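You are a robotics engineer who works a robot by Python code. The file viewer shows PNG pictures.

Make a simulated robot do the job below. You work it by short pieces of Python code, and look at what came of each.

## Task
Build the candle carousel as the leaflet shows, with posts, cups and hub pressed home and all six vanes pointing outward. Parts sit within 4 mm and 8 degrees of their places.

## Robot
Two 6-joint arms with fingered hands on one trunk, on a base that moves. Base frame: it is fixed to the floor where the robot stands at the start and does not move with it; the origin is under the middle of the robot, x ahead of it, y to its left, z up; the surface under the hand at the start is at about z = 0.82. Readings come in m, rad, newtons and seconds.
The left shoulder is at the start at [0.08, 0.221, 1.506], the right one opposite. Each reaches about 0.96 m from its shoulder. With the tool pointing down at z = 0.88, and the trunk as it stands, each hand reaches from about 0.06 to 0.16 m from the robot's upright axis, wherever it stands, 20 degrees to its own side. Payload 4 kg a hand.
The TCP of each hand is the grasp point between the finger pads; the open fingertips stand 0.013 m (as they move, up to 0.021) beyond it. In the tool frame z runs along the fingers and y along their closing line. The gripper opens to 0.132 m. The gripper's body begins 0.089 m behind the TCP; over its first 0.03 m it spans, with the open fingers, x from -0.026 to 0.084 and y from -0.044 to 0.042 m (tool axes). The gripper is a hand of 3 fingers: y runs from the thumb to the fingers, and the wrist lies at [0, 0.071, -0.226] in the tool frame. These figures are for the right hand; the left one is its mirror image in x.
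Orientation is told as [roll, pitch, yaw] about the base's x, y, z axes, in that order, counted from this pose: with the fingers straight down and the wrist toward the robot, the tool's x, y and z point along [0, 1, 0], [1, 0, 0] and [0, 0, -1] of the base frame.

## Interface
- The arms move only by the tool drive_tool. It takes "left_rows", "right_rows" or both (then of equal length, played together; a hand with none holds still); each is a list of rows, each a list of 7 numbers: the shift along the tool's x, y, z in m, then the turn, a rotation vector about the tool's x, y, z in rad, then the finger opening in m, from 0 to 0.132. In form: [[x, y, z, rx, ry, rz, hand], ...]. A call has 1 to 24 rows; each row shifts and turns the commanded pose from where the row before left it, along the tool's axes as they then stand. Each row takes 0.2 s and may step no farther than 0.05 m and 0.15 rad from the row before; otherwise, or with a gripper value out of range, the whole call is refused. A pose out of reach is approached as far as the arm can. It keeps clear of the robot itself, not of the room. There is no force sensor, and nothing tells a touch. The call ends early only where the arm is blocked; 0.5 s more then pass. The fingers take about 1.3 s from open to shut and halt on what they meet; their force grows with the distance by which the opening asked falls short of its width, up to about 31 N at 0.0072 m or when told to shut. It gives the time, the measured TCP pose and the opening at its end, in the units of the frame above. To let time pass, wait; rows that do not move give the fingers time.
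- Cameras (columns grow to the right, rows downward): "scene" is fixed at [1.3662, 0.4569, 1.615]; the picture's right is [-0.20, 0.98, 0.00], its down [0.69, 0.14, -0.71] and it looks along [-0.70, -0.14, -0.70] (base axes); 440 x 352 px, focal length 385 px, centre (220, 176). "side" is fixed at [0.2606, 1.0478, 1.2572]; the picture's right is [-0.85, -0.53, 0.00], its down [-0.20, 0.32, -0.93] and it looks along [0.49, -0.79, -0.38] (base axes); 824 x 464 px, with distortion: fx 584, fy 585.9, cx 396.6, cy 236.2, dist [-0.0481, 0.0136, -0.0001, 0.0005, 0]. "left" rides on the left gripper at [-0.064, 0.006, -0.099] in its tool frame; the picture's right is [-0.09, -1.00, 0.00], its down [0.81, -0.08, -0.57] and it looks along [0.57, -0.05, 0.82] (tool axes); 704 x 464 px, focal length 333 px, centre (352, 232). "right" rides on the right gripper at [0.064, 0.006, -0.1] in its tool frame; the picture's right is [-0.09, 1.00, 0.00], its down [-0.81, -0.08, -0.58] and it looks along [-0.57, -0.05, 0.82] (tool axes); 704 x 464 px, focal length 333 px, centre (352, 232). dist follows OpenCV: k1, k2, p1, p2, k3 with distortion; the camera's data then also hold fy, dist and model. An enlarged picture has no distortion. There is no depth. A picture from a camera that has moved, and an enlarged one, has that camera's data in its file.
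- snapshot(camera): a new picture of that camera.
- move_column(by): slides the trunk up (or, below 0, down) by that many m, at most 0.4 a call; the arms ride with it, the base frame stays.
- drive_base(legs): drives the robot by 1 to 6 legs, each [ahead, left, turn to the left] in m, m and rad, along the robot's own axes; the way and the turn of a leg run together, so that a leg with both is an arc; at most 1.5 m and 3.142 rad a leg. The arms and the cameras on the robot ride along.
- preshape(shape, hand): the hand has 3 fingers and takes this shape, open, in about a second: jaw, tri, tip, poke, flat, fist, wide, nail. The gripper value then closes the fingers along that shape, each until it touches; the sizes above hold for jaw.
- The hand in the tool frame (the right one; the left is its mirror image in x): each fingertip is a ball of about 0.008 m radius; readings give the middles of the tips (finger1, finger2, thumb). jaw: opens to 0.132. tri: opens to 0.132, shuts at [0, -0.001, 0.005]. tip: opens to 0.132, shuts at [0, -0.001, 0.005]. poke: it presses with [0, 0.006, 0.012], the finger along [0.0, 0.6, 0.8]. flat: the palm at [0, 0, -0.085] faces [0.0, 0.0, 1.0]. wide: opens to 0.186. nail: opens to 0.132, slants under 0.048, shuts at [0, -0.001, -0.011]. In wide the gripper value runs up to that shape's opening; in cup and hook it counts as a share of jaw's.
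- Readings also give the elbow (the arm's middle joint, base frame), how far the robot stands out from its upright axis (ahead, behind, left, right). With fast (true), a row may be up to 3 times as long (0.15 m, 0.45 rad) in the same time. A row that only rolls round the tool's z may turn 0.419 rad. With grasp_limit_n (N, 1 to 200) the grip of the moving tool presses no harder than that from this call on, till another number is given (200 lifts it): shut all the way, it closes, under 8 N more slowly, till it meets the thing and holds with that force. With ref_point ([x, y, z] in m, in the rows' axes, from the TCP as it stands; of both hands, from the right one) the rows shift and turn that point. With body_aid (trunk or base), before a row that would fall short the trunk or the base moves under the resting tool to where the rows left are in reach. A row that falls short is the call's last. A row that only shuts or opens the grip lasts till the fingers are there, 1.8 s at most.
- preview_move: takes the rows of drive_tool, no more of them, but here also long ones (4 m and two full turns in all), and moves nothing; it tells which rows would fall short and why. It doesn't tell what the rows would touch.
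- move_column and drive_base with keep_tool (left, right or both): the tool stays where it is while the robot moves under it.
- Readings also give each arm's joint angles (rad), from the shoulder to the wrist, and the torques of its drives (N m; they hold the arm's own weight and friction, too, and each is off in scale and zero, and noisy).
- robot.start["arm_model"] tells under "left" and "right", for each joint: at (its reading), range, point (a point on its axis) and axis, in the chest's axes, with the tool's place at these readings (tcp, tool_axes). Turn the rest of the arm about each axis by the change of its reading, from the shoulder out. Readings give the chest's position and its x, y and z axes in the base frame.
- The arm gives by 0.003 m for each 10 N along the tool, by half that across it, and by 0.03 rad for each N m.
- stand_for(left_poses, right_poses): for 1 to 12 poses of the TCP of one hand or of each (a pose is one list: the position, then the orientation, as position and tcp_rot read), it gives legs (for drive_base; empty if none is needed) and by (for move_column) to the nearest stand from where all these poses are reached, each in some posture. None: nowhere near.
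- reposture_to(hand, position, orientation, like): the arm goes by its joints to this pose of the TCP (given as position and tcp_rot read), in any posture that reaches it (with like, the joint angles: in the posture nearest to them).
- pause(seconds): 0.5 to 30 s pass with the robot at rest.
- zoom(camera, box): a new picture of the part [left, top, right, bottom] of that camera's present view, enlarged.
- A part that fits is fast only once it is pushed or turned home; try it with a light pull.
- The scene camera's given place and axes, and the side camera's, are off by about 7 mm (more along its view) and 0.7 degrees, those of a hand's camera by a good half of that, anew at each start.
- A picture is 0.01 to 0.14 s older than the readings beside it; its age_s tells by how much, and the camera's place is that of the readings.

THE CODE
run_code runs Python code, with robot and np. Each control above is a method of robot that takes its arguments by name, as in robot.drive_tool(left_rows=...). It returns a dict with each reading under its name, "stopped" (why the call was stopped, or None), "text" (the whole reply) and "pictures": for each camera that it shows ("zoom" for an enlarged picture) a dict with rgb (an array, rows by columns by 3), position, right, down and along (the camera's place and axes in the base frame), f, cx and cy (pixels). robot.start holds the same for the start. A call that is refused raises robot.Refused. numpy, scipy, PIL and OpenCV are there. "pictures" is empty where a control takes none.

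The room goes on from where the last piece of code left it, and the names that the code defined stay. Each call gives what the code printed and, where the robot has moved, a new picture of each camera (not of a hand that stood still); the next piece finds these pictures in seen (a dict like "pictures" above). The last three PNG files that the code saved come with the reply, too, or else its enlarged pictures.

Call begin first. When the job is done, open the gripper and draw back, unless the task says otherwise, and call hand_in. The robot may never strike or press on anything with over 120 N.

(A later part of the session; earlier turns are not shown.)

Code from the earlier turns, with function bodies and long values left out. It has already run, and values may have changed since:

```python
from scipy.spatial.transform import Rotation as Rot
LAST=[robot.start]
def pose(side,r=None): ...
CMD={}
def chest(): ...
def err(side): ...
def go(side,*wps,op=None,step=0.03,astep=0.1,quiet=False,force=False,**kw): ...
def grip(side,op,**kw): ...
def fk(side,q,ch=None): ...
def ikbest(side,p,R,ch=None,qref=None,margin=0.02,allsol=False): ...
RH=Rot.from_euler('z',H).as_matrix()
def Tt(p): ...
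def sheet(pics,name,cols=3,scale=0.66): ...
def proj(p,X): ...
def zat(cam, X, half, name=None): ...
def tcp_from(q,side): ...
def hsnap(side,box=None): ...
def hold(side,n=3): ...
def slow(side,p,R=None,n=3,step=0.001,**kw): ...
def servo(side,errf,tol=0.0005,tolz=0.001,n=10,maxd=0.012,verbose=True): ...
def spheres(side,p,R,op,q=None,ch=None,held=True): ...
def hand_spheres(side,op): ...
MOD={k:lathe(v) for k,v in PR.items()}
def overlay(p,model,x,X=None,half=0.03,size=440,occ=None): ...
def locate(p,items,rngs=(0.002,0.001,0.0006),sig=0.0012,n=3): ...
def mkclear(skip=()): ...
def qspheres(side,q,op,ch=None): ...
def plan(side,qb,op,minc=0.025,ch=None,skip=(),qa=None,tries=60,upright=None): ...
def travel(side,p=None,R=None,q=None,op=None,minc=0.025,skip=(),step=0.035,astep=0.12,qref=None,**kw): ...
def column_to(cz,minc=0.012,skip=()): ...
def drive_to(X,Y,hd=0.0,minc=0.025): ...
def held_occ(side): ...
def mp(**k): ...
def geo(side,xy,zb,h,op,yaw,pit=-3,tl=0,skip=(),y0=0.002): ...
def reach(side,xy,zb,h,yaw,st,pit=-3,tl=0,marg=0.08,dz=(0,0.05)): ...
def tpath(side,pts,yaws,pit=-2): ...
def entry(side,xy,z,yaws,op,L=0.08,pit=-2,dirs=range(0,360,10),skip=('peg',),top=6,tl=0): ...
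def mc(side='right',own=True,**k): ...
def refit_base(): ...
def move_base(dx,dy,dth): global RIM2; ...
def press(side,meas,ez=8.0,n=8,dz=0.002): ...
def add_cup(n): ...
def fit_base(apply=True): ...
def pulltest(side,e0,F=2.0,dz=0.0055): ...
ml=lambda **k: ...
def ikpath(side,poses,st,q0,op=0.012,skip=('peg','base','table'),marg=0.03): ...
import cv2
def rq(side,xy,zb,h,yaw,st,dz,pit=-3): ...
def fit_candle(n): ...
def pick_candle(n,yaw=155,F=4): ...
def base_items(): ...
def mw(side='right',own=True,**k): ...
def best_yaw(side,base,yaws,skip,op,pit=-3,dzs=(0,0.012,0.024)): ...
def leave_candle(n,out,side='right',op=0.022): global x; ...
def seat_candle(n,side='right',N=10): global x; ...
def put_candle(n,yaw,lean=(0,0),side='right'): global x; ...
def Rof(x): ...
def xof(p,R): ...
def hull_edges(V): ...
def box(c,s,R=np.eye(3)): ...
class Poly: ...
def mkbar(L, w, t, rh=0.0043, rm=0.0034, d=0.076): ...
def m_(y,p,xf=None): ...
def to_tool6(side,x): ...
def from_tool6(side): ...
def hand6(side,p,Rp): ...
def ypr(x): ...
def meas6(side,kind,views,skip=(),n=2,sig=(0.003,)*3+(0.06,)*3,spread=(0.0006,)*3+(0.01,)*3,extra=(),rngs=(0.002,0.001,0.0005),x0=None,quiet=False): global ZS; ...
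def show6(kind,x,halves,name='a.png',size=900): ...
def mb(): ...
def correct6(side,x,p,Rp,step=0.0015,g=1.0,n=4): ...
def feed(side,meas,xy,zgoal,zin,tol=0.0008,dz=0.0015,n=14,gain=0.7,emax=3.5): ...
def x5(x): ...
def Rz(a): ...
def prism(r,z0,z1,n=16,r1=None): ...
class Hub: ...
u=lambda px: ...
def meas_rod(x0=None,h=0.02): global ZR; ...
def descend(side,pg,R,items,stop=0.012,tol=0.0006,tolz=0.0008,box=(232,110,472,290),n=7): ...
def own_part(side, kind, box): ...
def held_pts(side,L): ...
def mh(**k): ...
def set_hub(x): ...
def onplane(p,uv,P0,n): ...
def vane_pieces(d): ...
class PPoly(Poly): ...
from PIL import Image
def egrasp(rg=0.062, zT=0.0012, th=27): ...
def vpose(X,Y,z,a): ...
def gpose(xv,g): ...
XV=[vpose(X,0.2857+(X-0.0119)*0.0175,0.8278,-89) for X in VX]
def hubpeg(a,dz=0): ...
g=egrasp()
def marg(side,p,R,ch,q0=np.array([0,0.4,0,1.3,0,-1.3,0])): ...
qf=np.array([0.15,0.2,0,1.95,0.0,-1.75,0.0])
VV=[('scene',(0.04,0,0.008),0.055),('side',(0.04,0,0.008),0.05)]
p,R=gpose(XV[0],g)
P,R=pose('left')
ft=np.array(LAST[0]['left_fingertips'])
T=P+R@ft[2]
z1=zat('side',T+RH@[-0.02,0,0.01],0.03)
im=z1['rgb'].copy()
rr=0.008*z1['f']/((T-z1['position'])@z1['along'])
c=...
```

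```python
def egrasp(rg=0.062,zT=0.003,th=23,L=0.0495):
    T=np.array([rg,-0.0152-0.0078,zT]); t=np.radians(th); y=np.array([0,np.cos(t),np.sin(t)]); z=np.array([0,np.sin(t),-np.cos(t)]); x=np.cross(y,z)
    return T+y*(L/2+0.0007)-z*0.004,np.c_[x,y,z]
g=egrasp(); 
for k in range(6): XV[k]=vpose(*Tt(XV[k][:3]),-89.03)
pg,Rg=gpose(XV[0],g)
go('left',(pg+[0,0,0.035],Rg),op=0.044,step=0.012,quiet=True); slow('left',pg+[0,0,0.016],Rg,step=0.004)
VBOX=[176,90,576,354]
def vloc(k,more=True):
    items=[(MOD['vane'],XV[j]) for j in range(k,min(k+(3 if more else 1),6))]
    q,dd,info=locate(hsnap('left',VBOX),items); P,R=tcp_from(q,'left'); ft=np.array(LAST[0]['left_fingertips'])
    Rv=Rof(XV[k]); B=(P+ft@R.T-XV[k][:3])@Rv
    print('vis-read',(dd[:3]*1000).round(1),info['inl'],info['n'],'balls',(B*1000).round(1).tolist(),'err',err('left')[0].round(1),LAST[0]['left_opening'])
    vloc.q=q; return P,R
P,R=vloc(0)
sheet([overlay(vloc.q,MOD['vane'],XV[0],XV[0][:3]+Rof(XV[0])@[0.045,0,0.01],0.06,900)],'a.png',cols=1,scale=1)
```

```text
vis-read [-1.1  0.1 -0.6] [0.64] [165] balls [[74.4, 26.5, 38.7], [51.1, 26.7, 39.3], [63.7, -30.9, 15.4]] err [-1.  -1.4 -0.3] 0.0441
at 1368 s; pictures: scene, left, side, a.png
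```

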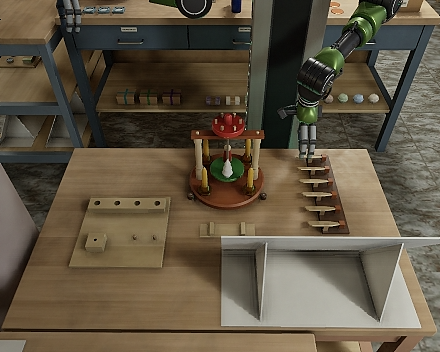

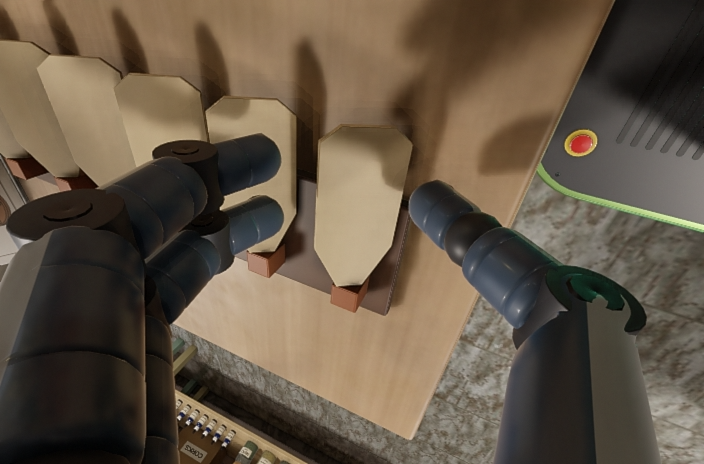

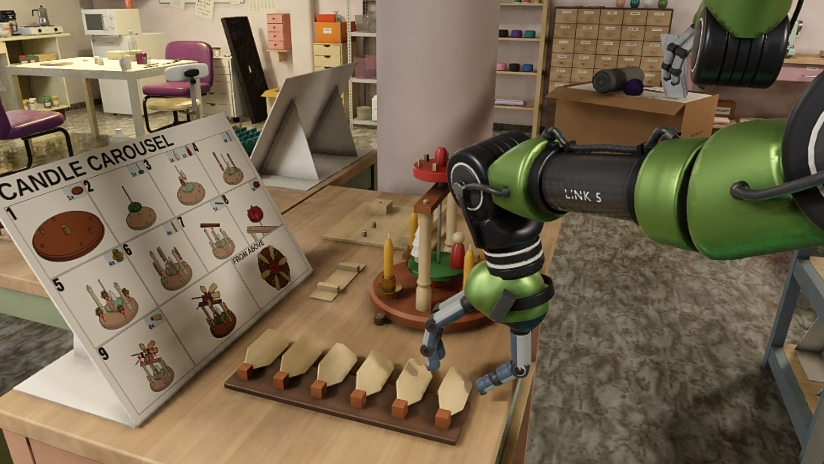

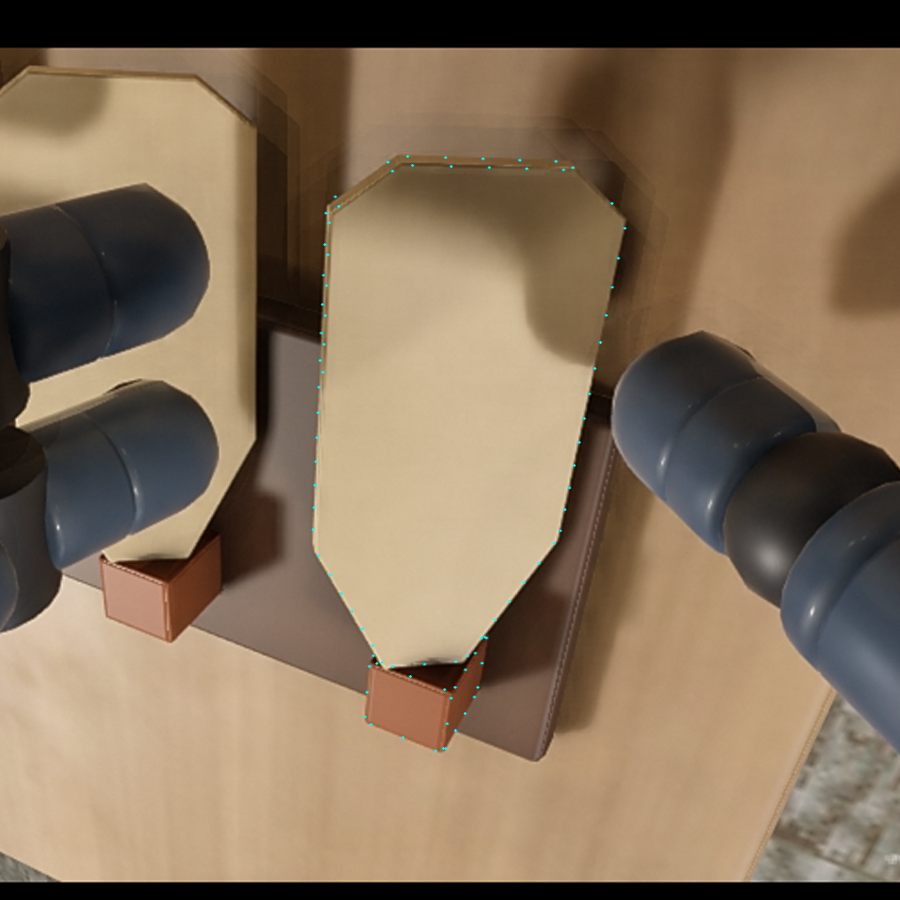

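```python
def vserv(k,pg,Rg,dz,n=4,tol=0.0005,tolz=0.0005):
    def e_():
        P,R=vloc(k); return (P+R[:,2]*0.0045)-(pg+Rg[:,2]*0.0045+[0,0,dz])
    return servo('left',e_,tol=tol,tolz=tolz,n=n)
grip('left',0.038,quiet=True); hold('left',2)
e=P-(pg+[0,0,0.016]); slow('left',CMD['left'][0]-e-[0,0,0.011],step=0.002)
print(vserv(0,pg,Rg,0.004))
def sidelook(k,name='a.png'):
    z1=zat('side',XV[k][:3]+Rof(XV[k])@[0.06,-0.005,0.008],0.033); hp=hsnap('left',[250,130,500,295])
    sheet([z1,hp],name,cols=2,scale=1.15); return z1,hp
z1,hp=sidelook(0)
```

```text
vis-read [-0.6 -0.6 -0.7] [0.65] [130] balls [[73.6, 23.9, 27.6], [49.7, 25.5, 27.4], [61.8, -25.3, 6.0]] err [-2.  -0.5 -0.5] 0.0369
  servo 0 [-0.54  0.36  0.65]
vis-read [ 0.4  0.3 -3. ] [0.56] [135] balls [[73.5, 25.5, 25.8], [49.6, 27.2, 25.5], [61.7, -23.7, 4.2]] err [-2.  -0.7  0.6] 0.0369
  servo 1 [ 1.09  0.47 -1.2 ]
vis-read [-1.7 -0.4 -1.7] [0.64] [133] balls [[73.6, 24.0, 27.0], [49.7, 25.7, 26.8], [61.7, -25.1, 5.2]] err [-0.4  0.1 -0.6] 0.0369
  servo 2 [-0.35  0.39 -0.09]
vis-read [-0.9  0.2 -1.8] [0.59] [131] balls [[74.5, 24.8, 27.5], [50.6, 26.4, 27.3], [62.7, -24.4, 5.9]] err [-0.5 -1.2  0.1] 0.0369
  servo 3 [ 0.37 -0.56  0.55]
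False
at 1374 s; pictures: scene, left, side, a.png
```

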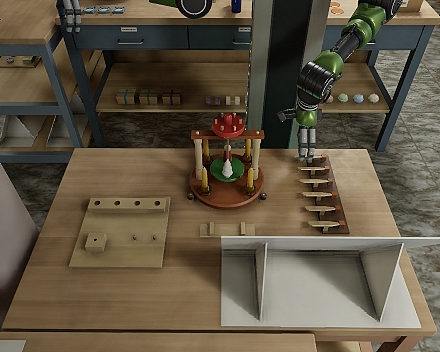

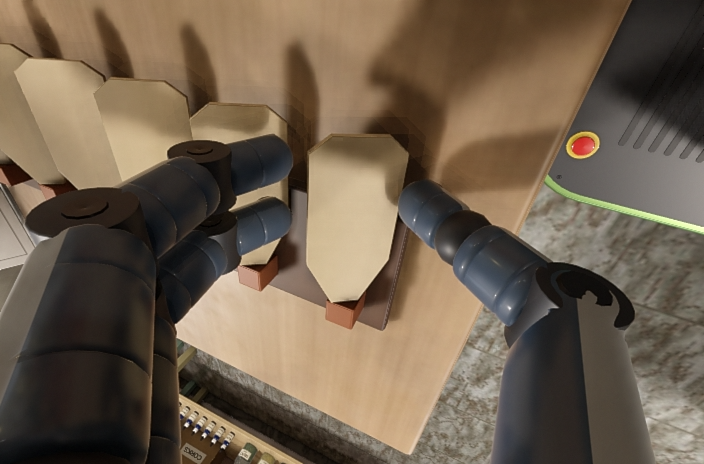

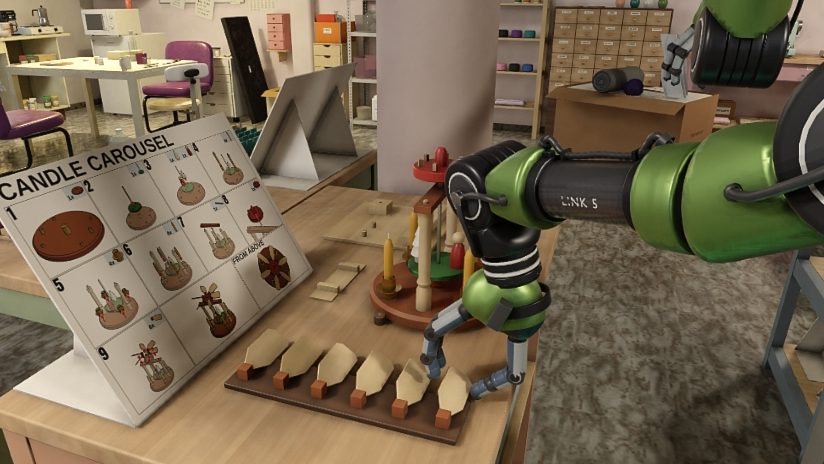

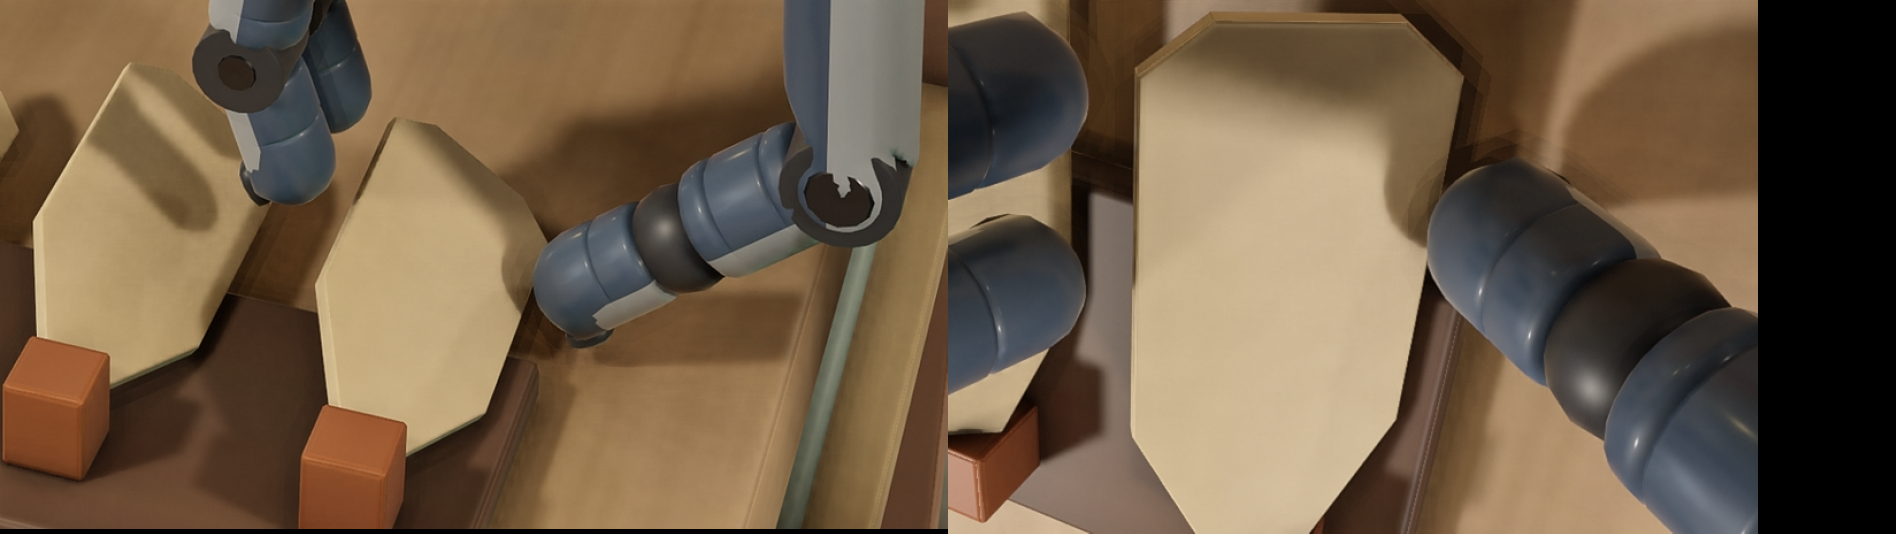

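```python
Rv=Rof(XV[0])
slow('left',CMD['left'][0]+Rv@[0,-0.0012,-0.001],step=0.0007); vloc(0)
for i in range(4):
    slow('left',CMD['left'][0]+[0,0,-0.0009],step=0.0005); vloc(0); print(np.round(LAST[0]['left_joint_torques'],1) if 'left_joint_torques' in LAST[0] else [k for k in LAST[0] if 'torq' in k])
z1,hp=sidelook(0)
```

```text
vis-read [-1.8  0.5 -0.8] [0.49] [118] balls [[73.7, 22.3, 25.2], [49.8, 24.0, 25.0], [61.8, -26.8, 3.6]] err [-1.2 -0.8 -2.2] 0.0369
vis-read [-0.4 -1.  -2. ] [0.57] [126] balls [[74.2, 23.5, 24.3], [50.3, 25.1, 24.1], [62.4, -25.7, 2.6]] err [-1.4  0.4 -1. ] 0.0369
['left_joint torques', 'right_joint torques']
vis-read [-0.7  0.3 -1.1] [0.56] [124] balls [[74.1, 23.2, 25.0], [50.2, 24.9, 24.8], [62.2, -25.9, 3.3]] err [-1.2 -0.8 -0.3] 0.0369
['left_joint torques', 'right_joint torques']
vis-read [-1.3 -0.4 -1.1] [0.56] [121] balls [[74.0, 23.3, 23.5], [50.1, 25.0, 23.3], [62.2, -25.8, 1.8]] err [-0.7 -0.1 -1. ] 0.0369
['left_joint torques', 'right_joint torques']
vis-read [-1.   0.5 -2.5] [0.55] [130] balls [[73.9, 24.6, 22.5], [50.0, 26.2, 22.2], [62.1, -24.6, 0.8]] err [ 0.2 -0.6  0.3] 0.0373
['left_joint torques', 'right_joint torques']
at 1378 s; pictures: scene, left, side, a.png
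```

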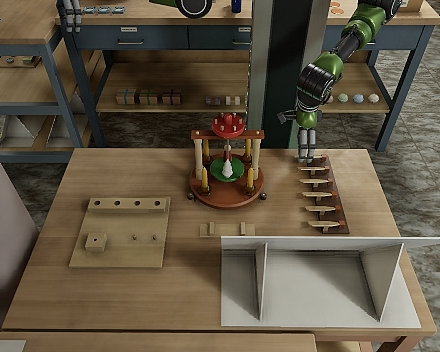

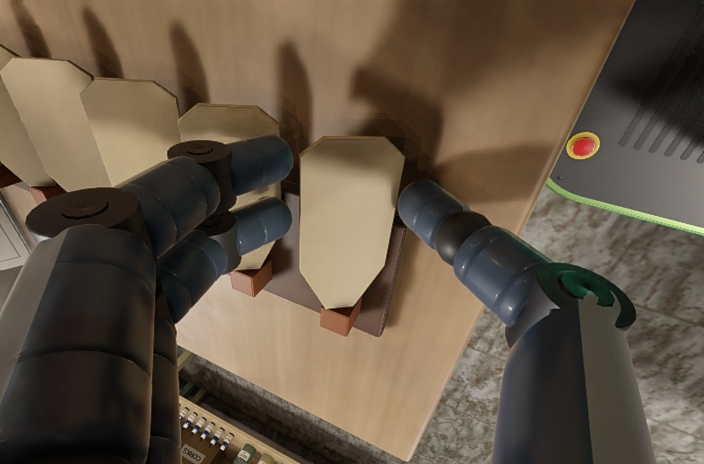

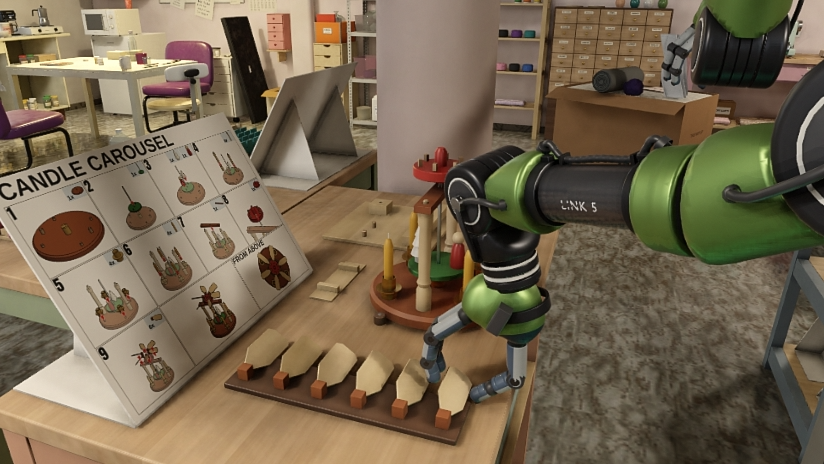

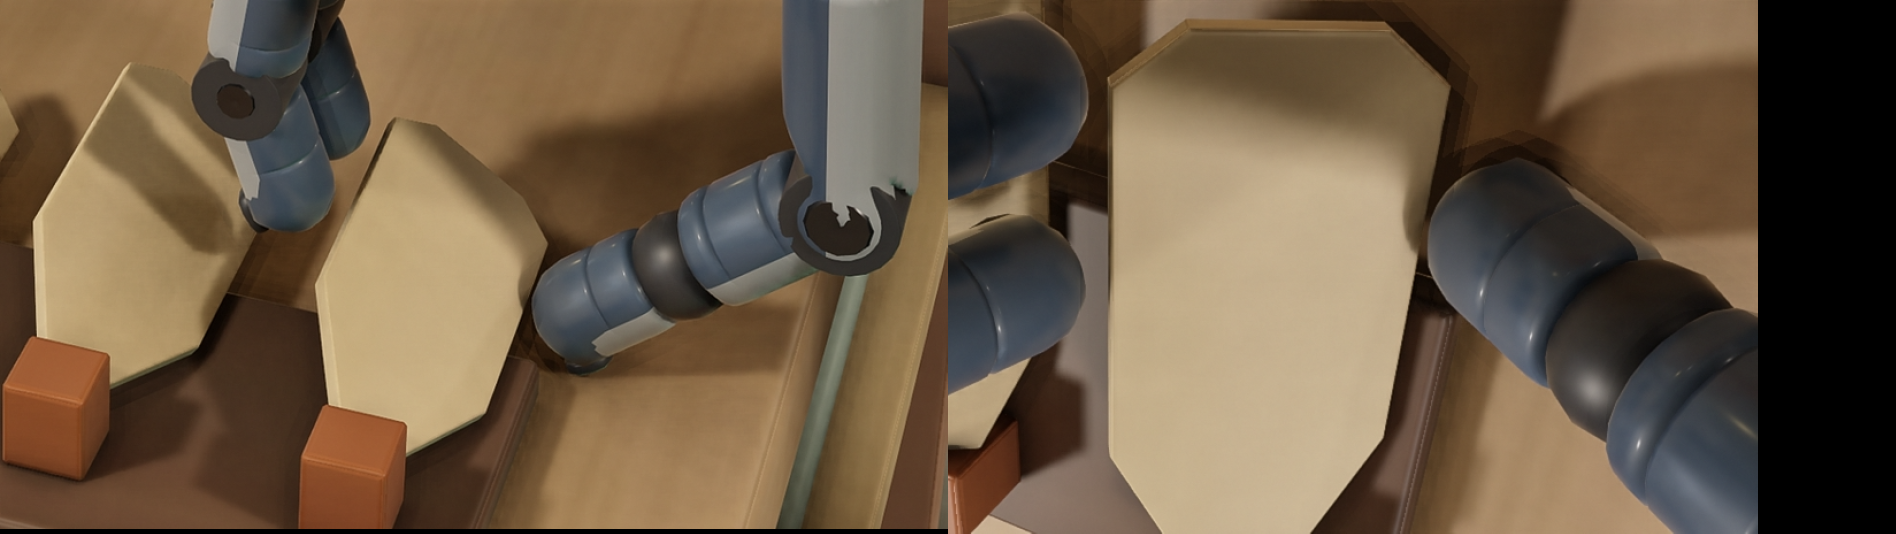

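```python
def ballpix(z1):
    # the thumb's silhouette in the side view: crop for comparison
    return z1['rgb'][170:380,430:640]
L=[ballpix(z1)]
print(np.round(LAST[0]['left_joint torques'],1),LAST[0]['left_fingertips'])
for i in range(2):
    slow('left',CMD['left'][0]+[0,0,-0.0007],step=0.0005); vloc(0); print(np.round(LAST[0]['left_joint torques'],1),LAST[0]['left_fingertips'])
    z1,hp=sidelook(0); L.append(ballpix(z1))
sheet(L,'a.png',cols=3,scale=3)
```

```text
[ 2.   6.6 -0.7  5.  -0.   0.   0. ] [[-0.0119, 0.026, 0.0043], [0.012, 0.0274, 0.0052], [-0.0002, -0.0277, 0.0046]]
vis-read [-1.2  0.5 -2.6] [0.59] [121] balls [[73.9, 24.0, 22.0], [50.0, 25.7, 21.8], [62.3, -25.0, 1.2]] err [-0.2 -0.7  0.6] 0.0373
[ 0.   5.6 -1.2  5.   0.  -0.  -0. ] [[-0.0119, 0.026, 0.0043], [0.012, 0.0274, 0.0052], [-0.0004, -0.0273, 0.0038]]
vis-read [-1.6  0.1 -1.9] [0.58] [113] balls [[73.9, 23.8, 21.4], [50.0, 25.5, 21.2], [61.9, -25.2, 1.2]] err [ 0.1 -0.3  0.2] 0.0377
[ 0.2  5.2 -1.2  3.8  0.2  0.  -0. ] [[-0.0119, 0.026, 0.0043], [0.012, 0.0274, 0.0052], [-0.0001, -0.0271, 0.0035]]
at 1380 s; pictures: scene, side, a.png
```

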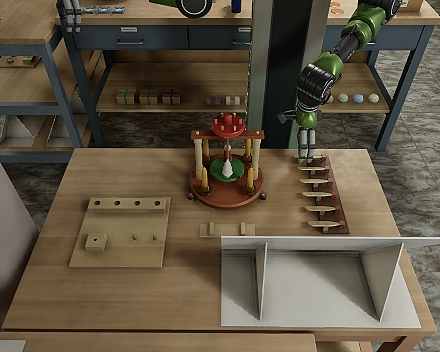

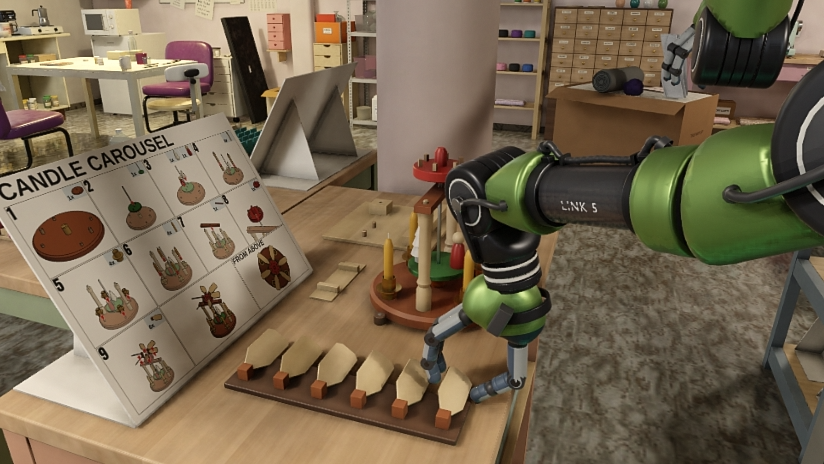

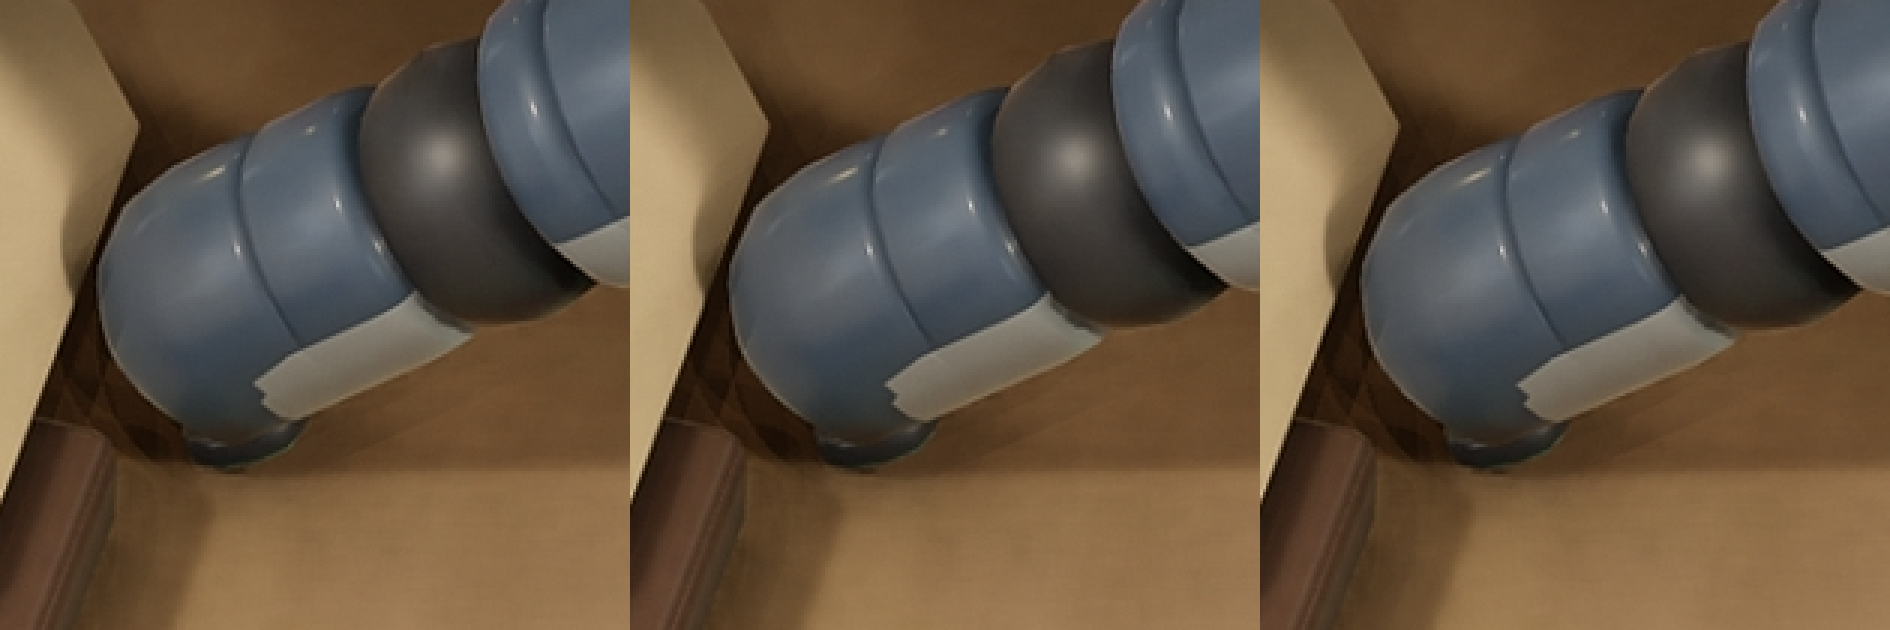

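```python
slow('left',CMD['left'][0]+[0,0,0.0008],step=0.0005); vloc(0)
grip('left',0.028,grasp_limit_n=4,quiet=True); hold('left',4); print(LAST[0]['left_opening'],LAST[0]['left_fingertips'])
vloc(0); z1,hp=sidelook(0)
```

```text
vis-read [-0.  -0.3 -1.2] [0.58] [123] balls [[74.0, 24.2, 22.2], [50.1, 25.9, 22.0], [62.1, -25.0, 2.0]] err [-1.   0.1 -0.5] 0.0369
0.0283 [[-0.0124, 0.0219, 0.0051], [0.0123, 0.0216, 0.0057], [0.0001, -0.0224, 0.0039]]
vis-read [-1.  -0.6 -0.3] [0.54] [67] balls [[74.6, 20.1, 18.7], [49.9, 20.0, 18.1], [62.1, -21.0, 2.2]] err [-0.5  0.1 -2.6] 0.0283
at 1383 s; pictures: scene, left, side, a.png
```

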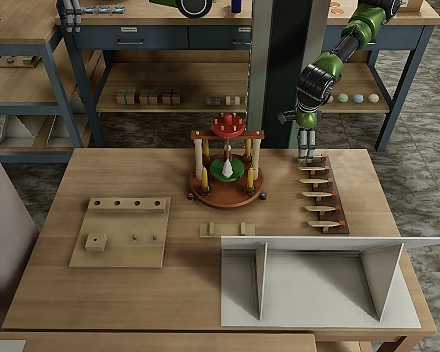

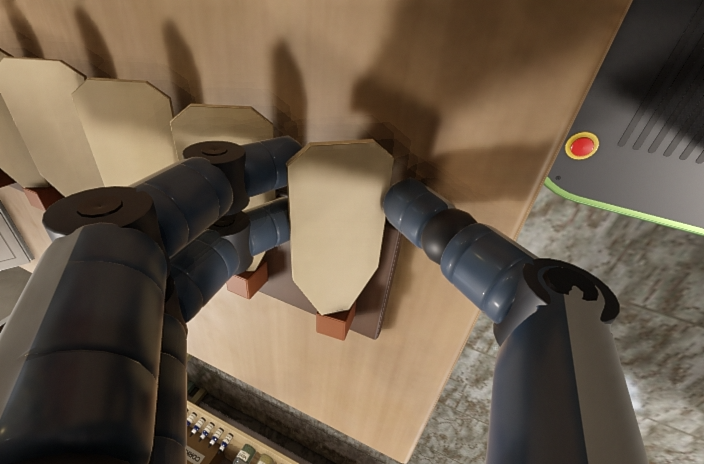

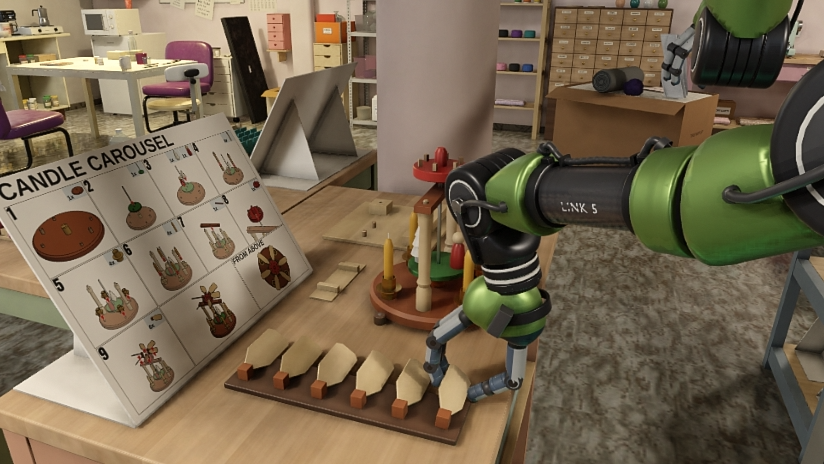

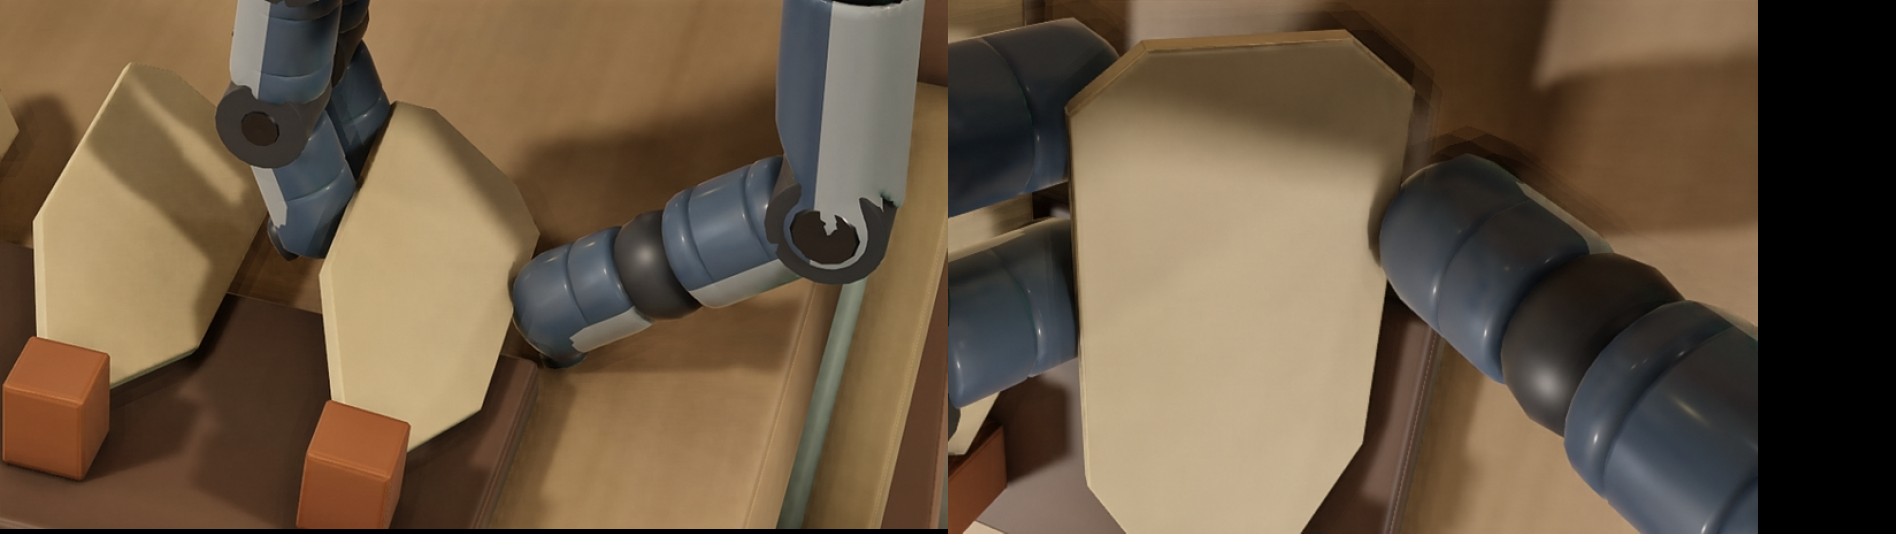

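```python
x0=xof(XV[0][:3],Rof(XV[0])@Rot.from_euler('x',7,degrees=True).as_matrix())
x=meas6(None,'vane',VV,skip=('v',),x0=x0,n=5,sig=(0.003,)*3+(0.12,)*3,spread=(0.0006,)*3+(0.04,)*3,extra=[hsnap('left',VBOX)])
Rv=Rof(XV[0]); print((Rv.T@(x[:3]-XV[0][:3])*1000).round(1),np.degrees(Rot.from_matrix(Rv.T@Rof(x)).as_rotvec()).round(1))
sheet([overlay(z_,MOD['vane'],x,x[:3]+Rof(x)@[0.035,0,0.01],0.06,640) for z_ in ZS],'a.png',cols=3,scale=1)
```

```text
vane [-0.0881  0.2843  0.8286] rot [  3.33  -5.71 -87.54] [0.74, 0.76, 0.41] [54, 67, 46]
[-0.2  0.3  1. ] [ 5.8 -1.6  1.4]
at 1383 s; pictures: a.png
```

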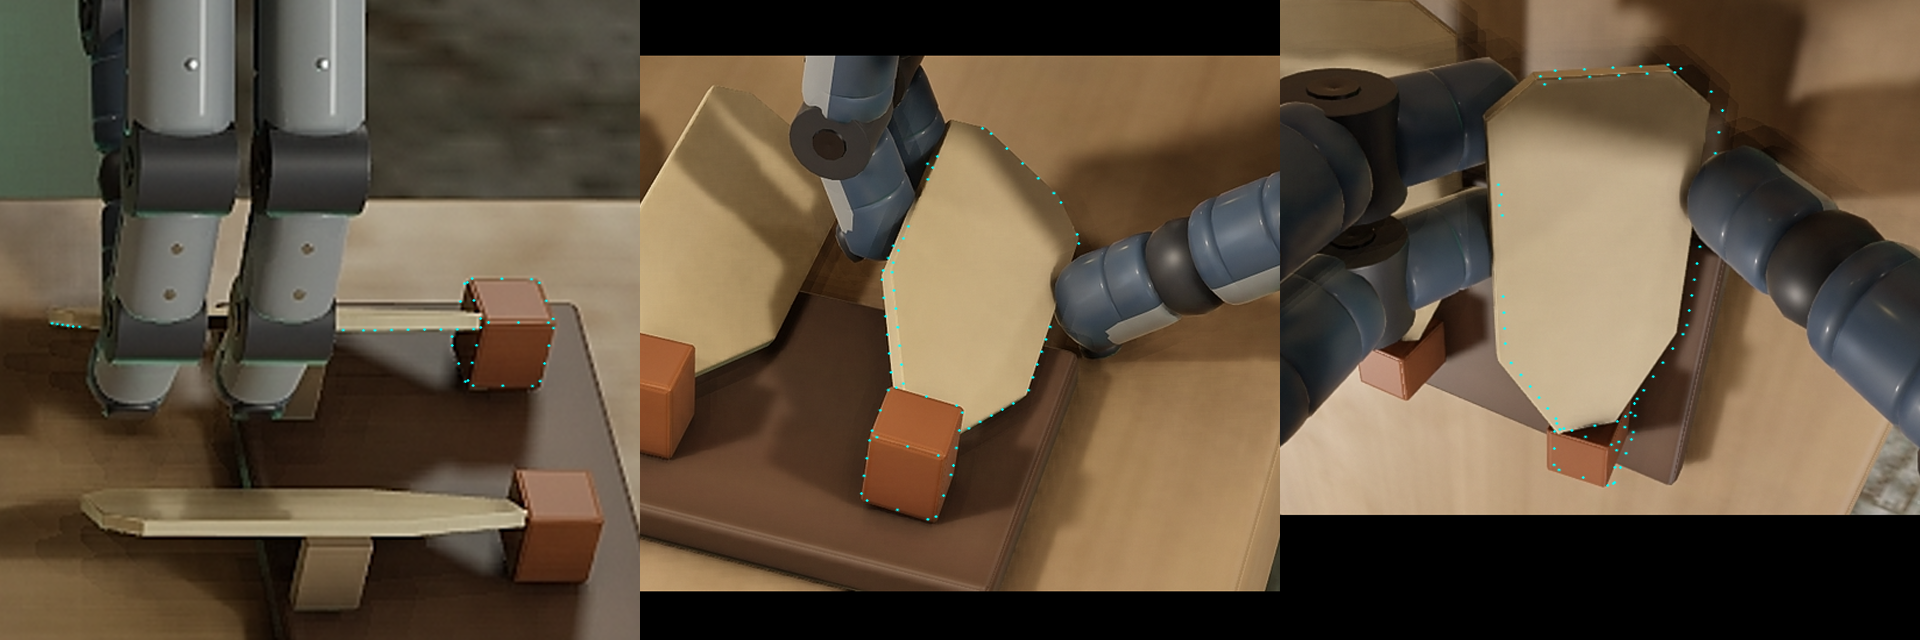

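```python
for o in (0.0315,0.035,0.0385): grip('left',o,quiet=True); hold('left',2)
slow('left',CMD['left'][0]+[0,0,0.004],step=0.001)
def vrel(k,x): 
    Rv=Rof(XV[k]); print('   rel',(Rv.T@(x[:3]-XV[k][:3])*1000).round(1),np.degrees(Rot.from_matrix(Rv.T@Rof(x)).as_rotvec()).round(1))
x=meas6(None,'vane',VV,skip=('v',),x0=XV[0],n=4,sig=(0.003,)*3+(0.12,)*3,spread=(0.0006,)*3+(0.03,)*3); vrel(0,x)
vloc(0); z1,hp=sidelook(0)
```

```text
vane [-0.0881  0.284   0.8278] rot [  0.86  -1.15 -88.61] [0.77, 0.86] [53, 97]
   rel [0.1 0.3 0.2] [ 1.3 -0.2  0.4]
vis-read [-2.   0.  -0.6] [0.6] [123] balls [[73.9, 24.7, 24.0], [50.0, 23.4, 24.2], [61.1, -28.4, 1.8]] err [-0.9  0.1 -3. ] 0.0383
at 1388 s; pictures: scene, left, side, a.png
```

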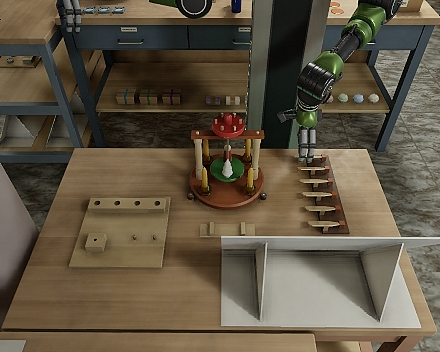

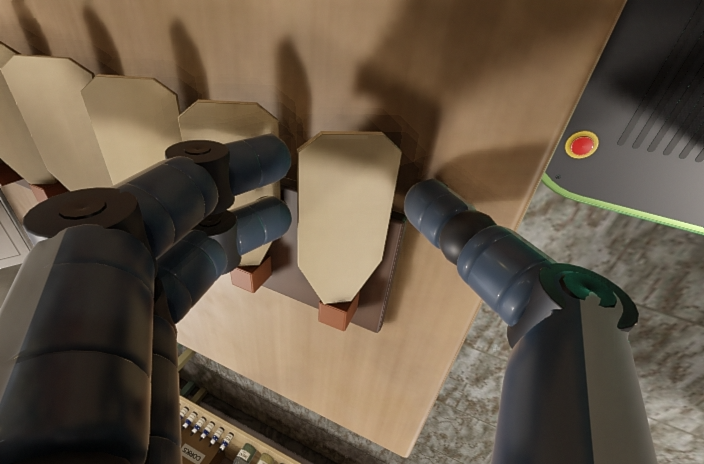

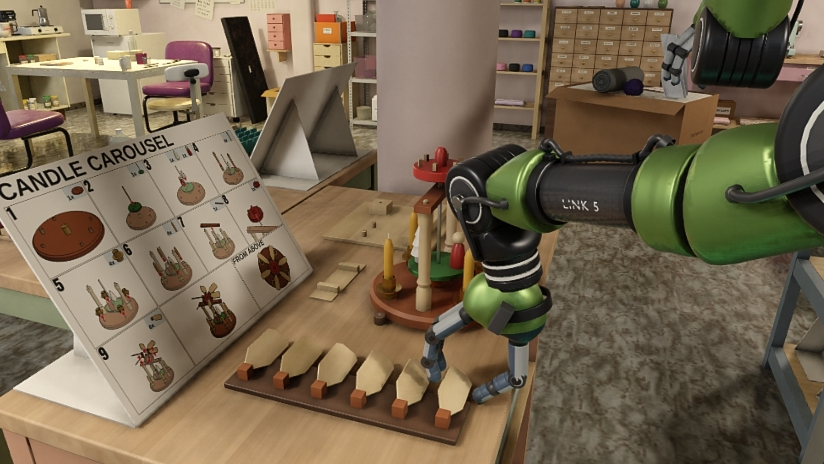

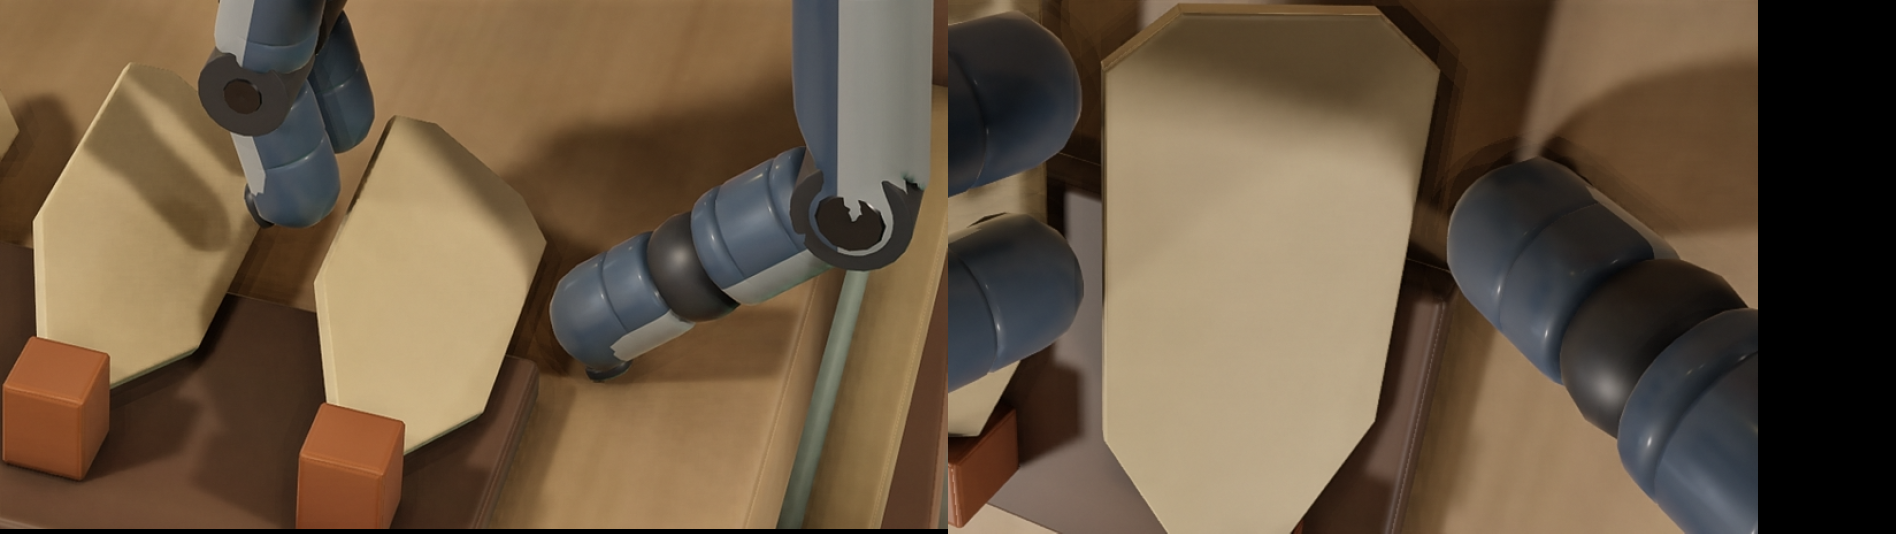

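```python
def vballs(k,xv=None,quiet=False):
    # fingertip centres in the vane's frame, from the hand camera (vane fitted freely in the tool frame) 
    xv=XV[k] if xv is None else xv
    hp=hsnap('left',VBOX); items=[(MOD['vane'],xv)]+[(MOD['vane'],XV[j]) for j in range(k+1,min(k+2,6))]
    q,dd,info=locate(hp,items); P,R=tcp_from(q,'left'); o=LAST[0]['left_opening']
    ft=np.array([[-0.012,o/2+0.0078,0.005],[0.012,o/2+0.0078,0.005],[0,-o/2-0.0088,0.004]])
    Rv=Rof(xv); B=(P+ft@R.T-xv[:3])@Rv; vballs.q=q
    if not quiet: print('  balls',(B*1000).round(1).tolist(),info['inl'],'err',err('left')[0].round(1),o,'tq',np.round(LAST[0]['left_joint torques'],1)[[1,3]])
    return B
g=egrasp(th=28.5,zT=0.002); pg,Rg=gpose(XV[0],g)
e=pose('left')[0]-CMD['left'][0]
slow('left',pg+[0,0,0.008]-e+Rof(XV[0])@[0,-0.001,0],Rg,step=0.001); B=vballs(0)
def thumb_to(k,tgt,n=4,tol=0.0006):
    for i in range(n):
        B=vballs(k); e=B[2]-tgt
        if np.abs(e).max()<tol: break
        slow('left',CMD['left'][0]-Rof(XV[k])@e*0.8,step=0.0008)
    return B
B=thumb_to(0,np.array([0.062,-0.0265,0.0035]),n=3); B=vballs(0); z1,hp=sidelook(0)
```

```text
balls [[74.1, 20.9, 33.5], [50.1, 21.0, 33.4], [62.0, -27.6, 8.1]] [0.55] err [-0.9 -0.3 -2.1] 0.0382 tq [6.3 5.7]
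  balls [[74.1, 20.9, 33.5], [50.1, 21.0, 33.4], [62.0, -27.6, 8.1]] [0.54] err [-0.9 -0.3 -2.1] 0.0382 tq [6.3 5.7]
  balls [[73.9, 22.8, 30.7], [49.9, 22.8, 30.6], [62.0, -25.8, 5.4]] [0.54] err [-0.3  1.1 -1.3] 0.0382 tq [6.8 5.2]
  balls [[73.9, 22.0, 29.5], [49.9, 22.0, 29.4], [61.8, -26.6, 4.0]] [0.58] err [ 0.3 -0.5 -2.2] 0.0382 tq [6.5 5.1]
  balls [[74.3, 21.9, 29.9], [50.3, 21.9, 29.8], [62.3, -26.7, 4.5]] [0.59] err [ 0.3 -0.5 -2.2] 0.0382 tq [6.5 5.1]
at 1393 s; pictures: scene, left, side, a.png
```

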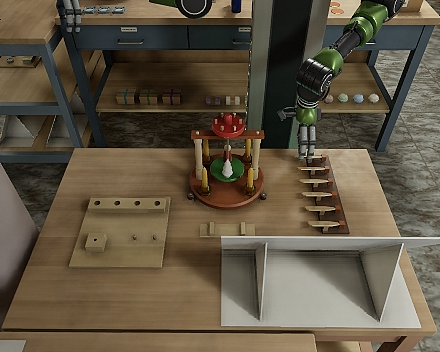

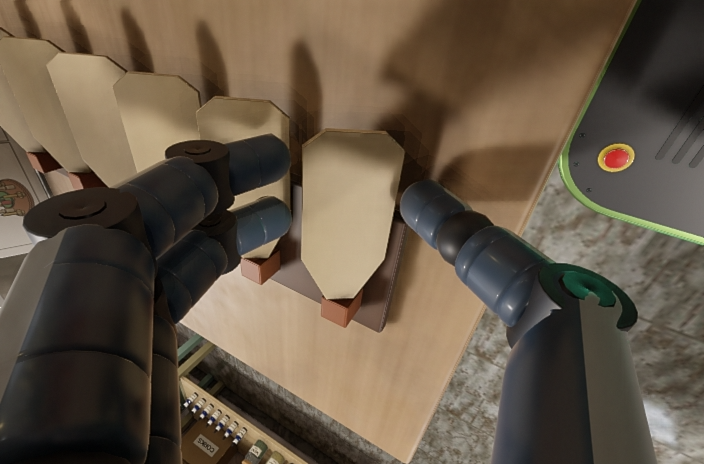

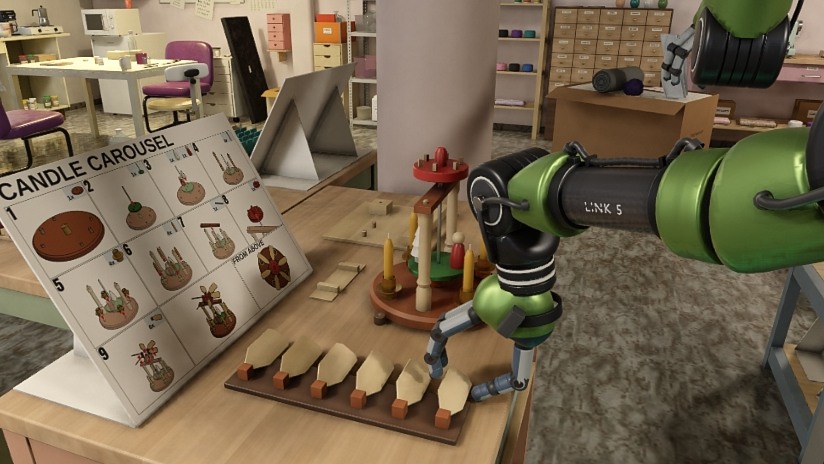

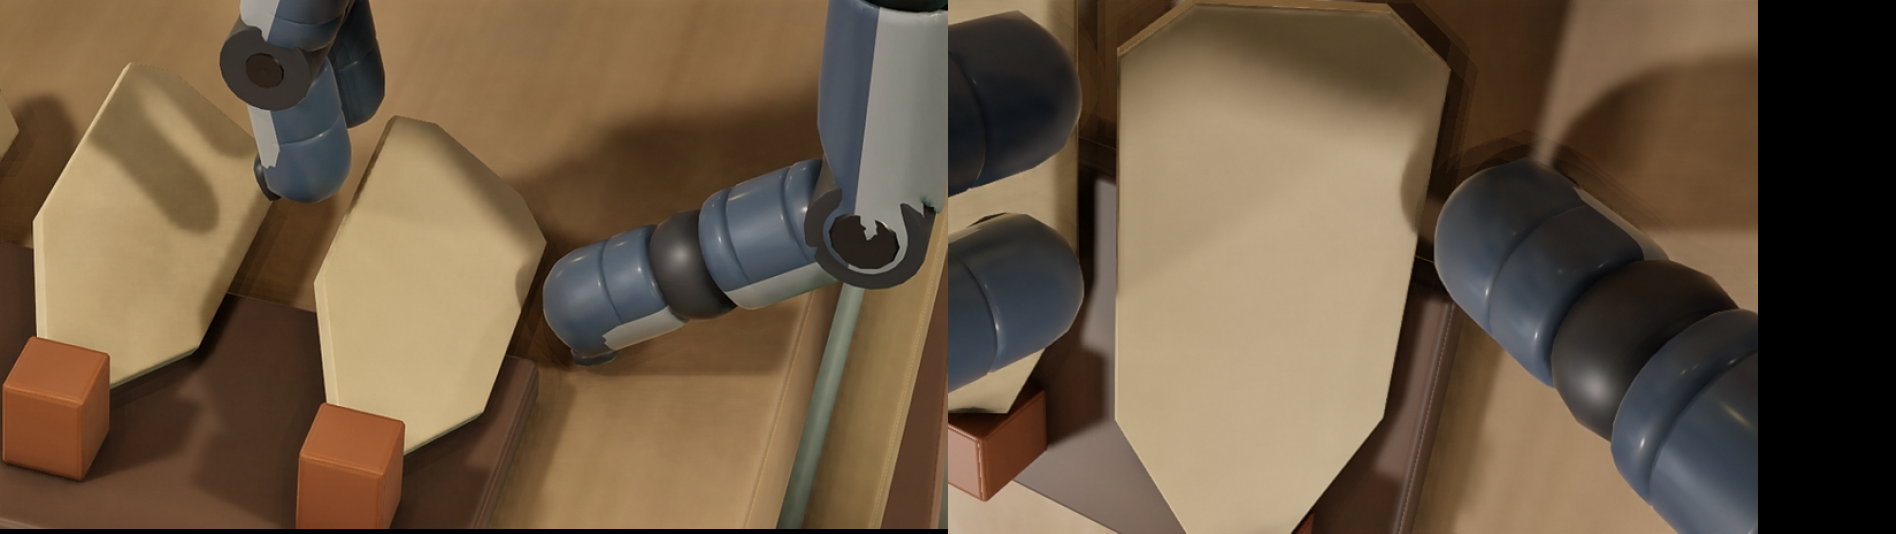

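```python
grip('left',0.035,quiet=True); hold('left',2)
B=thumb_to(0,np.array([0.062,-0.0252,0.0012]),n=4,tol=0.0007); z0,hp0=sidelook(0)
grip('left',0.029,grasp_limit_n=4,quiet=True); hold('left',4); print(LAST[0]['left_opening'],LAST[0]['left_fingertips'])
B=vballs(0); z1,hp=sidelook(0); sheet([z0,hp0,z1,hp],'a.png',cols=2,scale=1.1)
x=meas6(None,'vane',VV,skip=('v',),x0=XV[0],n=4,sig=(0.003,)*3+(0.12,)*3,spread=(0.0006,)*3+(0.03,)*3); vrel(0,x)
```

```text
balls [[73.9, 20.9, 28.8], [49.9, 21.0, 28.7], [61.9, -25.6, 4.4]] [0.59] err [ 0.2 -0.5 -2.4] 0.0359 tq [6.5 6. ]
  balls [[74.7, 21.0, 26.9], [50.7, 21.1, 26.8], [62.7, -25.7, 2.5]] [0.57] err [-1.6 -0.4 -0.8] 0.0361 tq [6.1 5.8]
  balls [[74.5, 21.3, 26.6], [50.5, 21.3, 26.5], [62.5, -25.4, 2.2]] [0.59] err [-1.7 -0.9 -0. ] 0.0361 tq [6.9 5.8]
  balls [[73.0, 21.7, 24.7], [49.0, 21.7, 24.6], [61.1, -24.8, 0.3]] [0.59] err [-1.4  0.2 -0.5] 0.0359 tq [4.4 5.5]
0.0308 [[-0.0118, 0.0232, 0.0046], [0.0119, 0.0241, 0.0048], [-0.0004, -0.0231, 0.0021]]
  balls [[74.0, 18.6, 23.6], [50.0, 18.6, 23.5], [62.1, -23.5, 1.7]] [0.64] err [-2.3 -0.8 -1. ] 0.0308 tq [4.8 4.8]
   vane [-0.0887  0.2843  0.8285] rot [ -1.08   2.98 -88.11] [0.53, 0.5] [57, 62]
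   rel [-0.3 -0.3  0.9] [-2.6  1.2  0.9]
at 1400 s; pictures: scene, left, side, a.png
```

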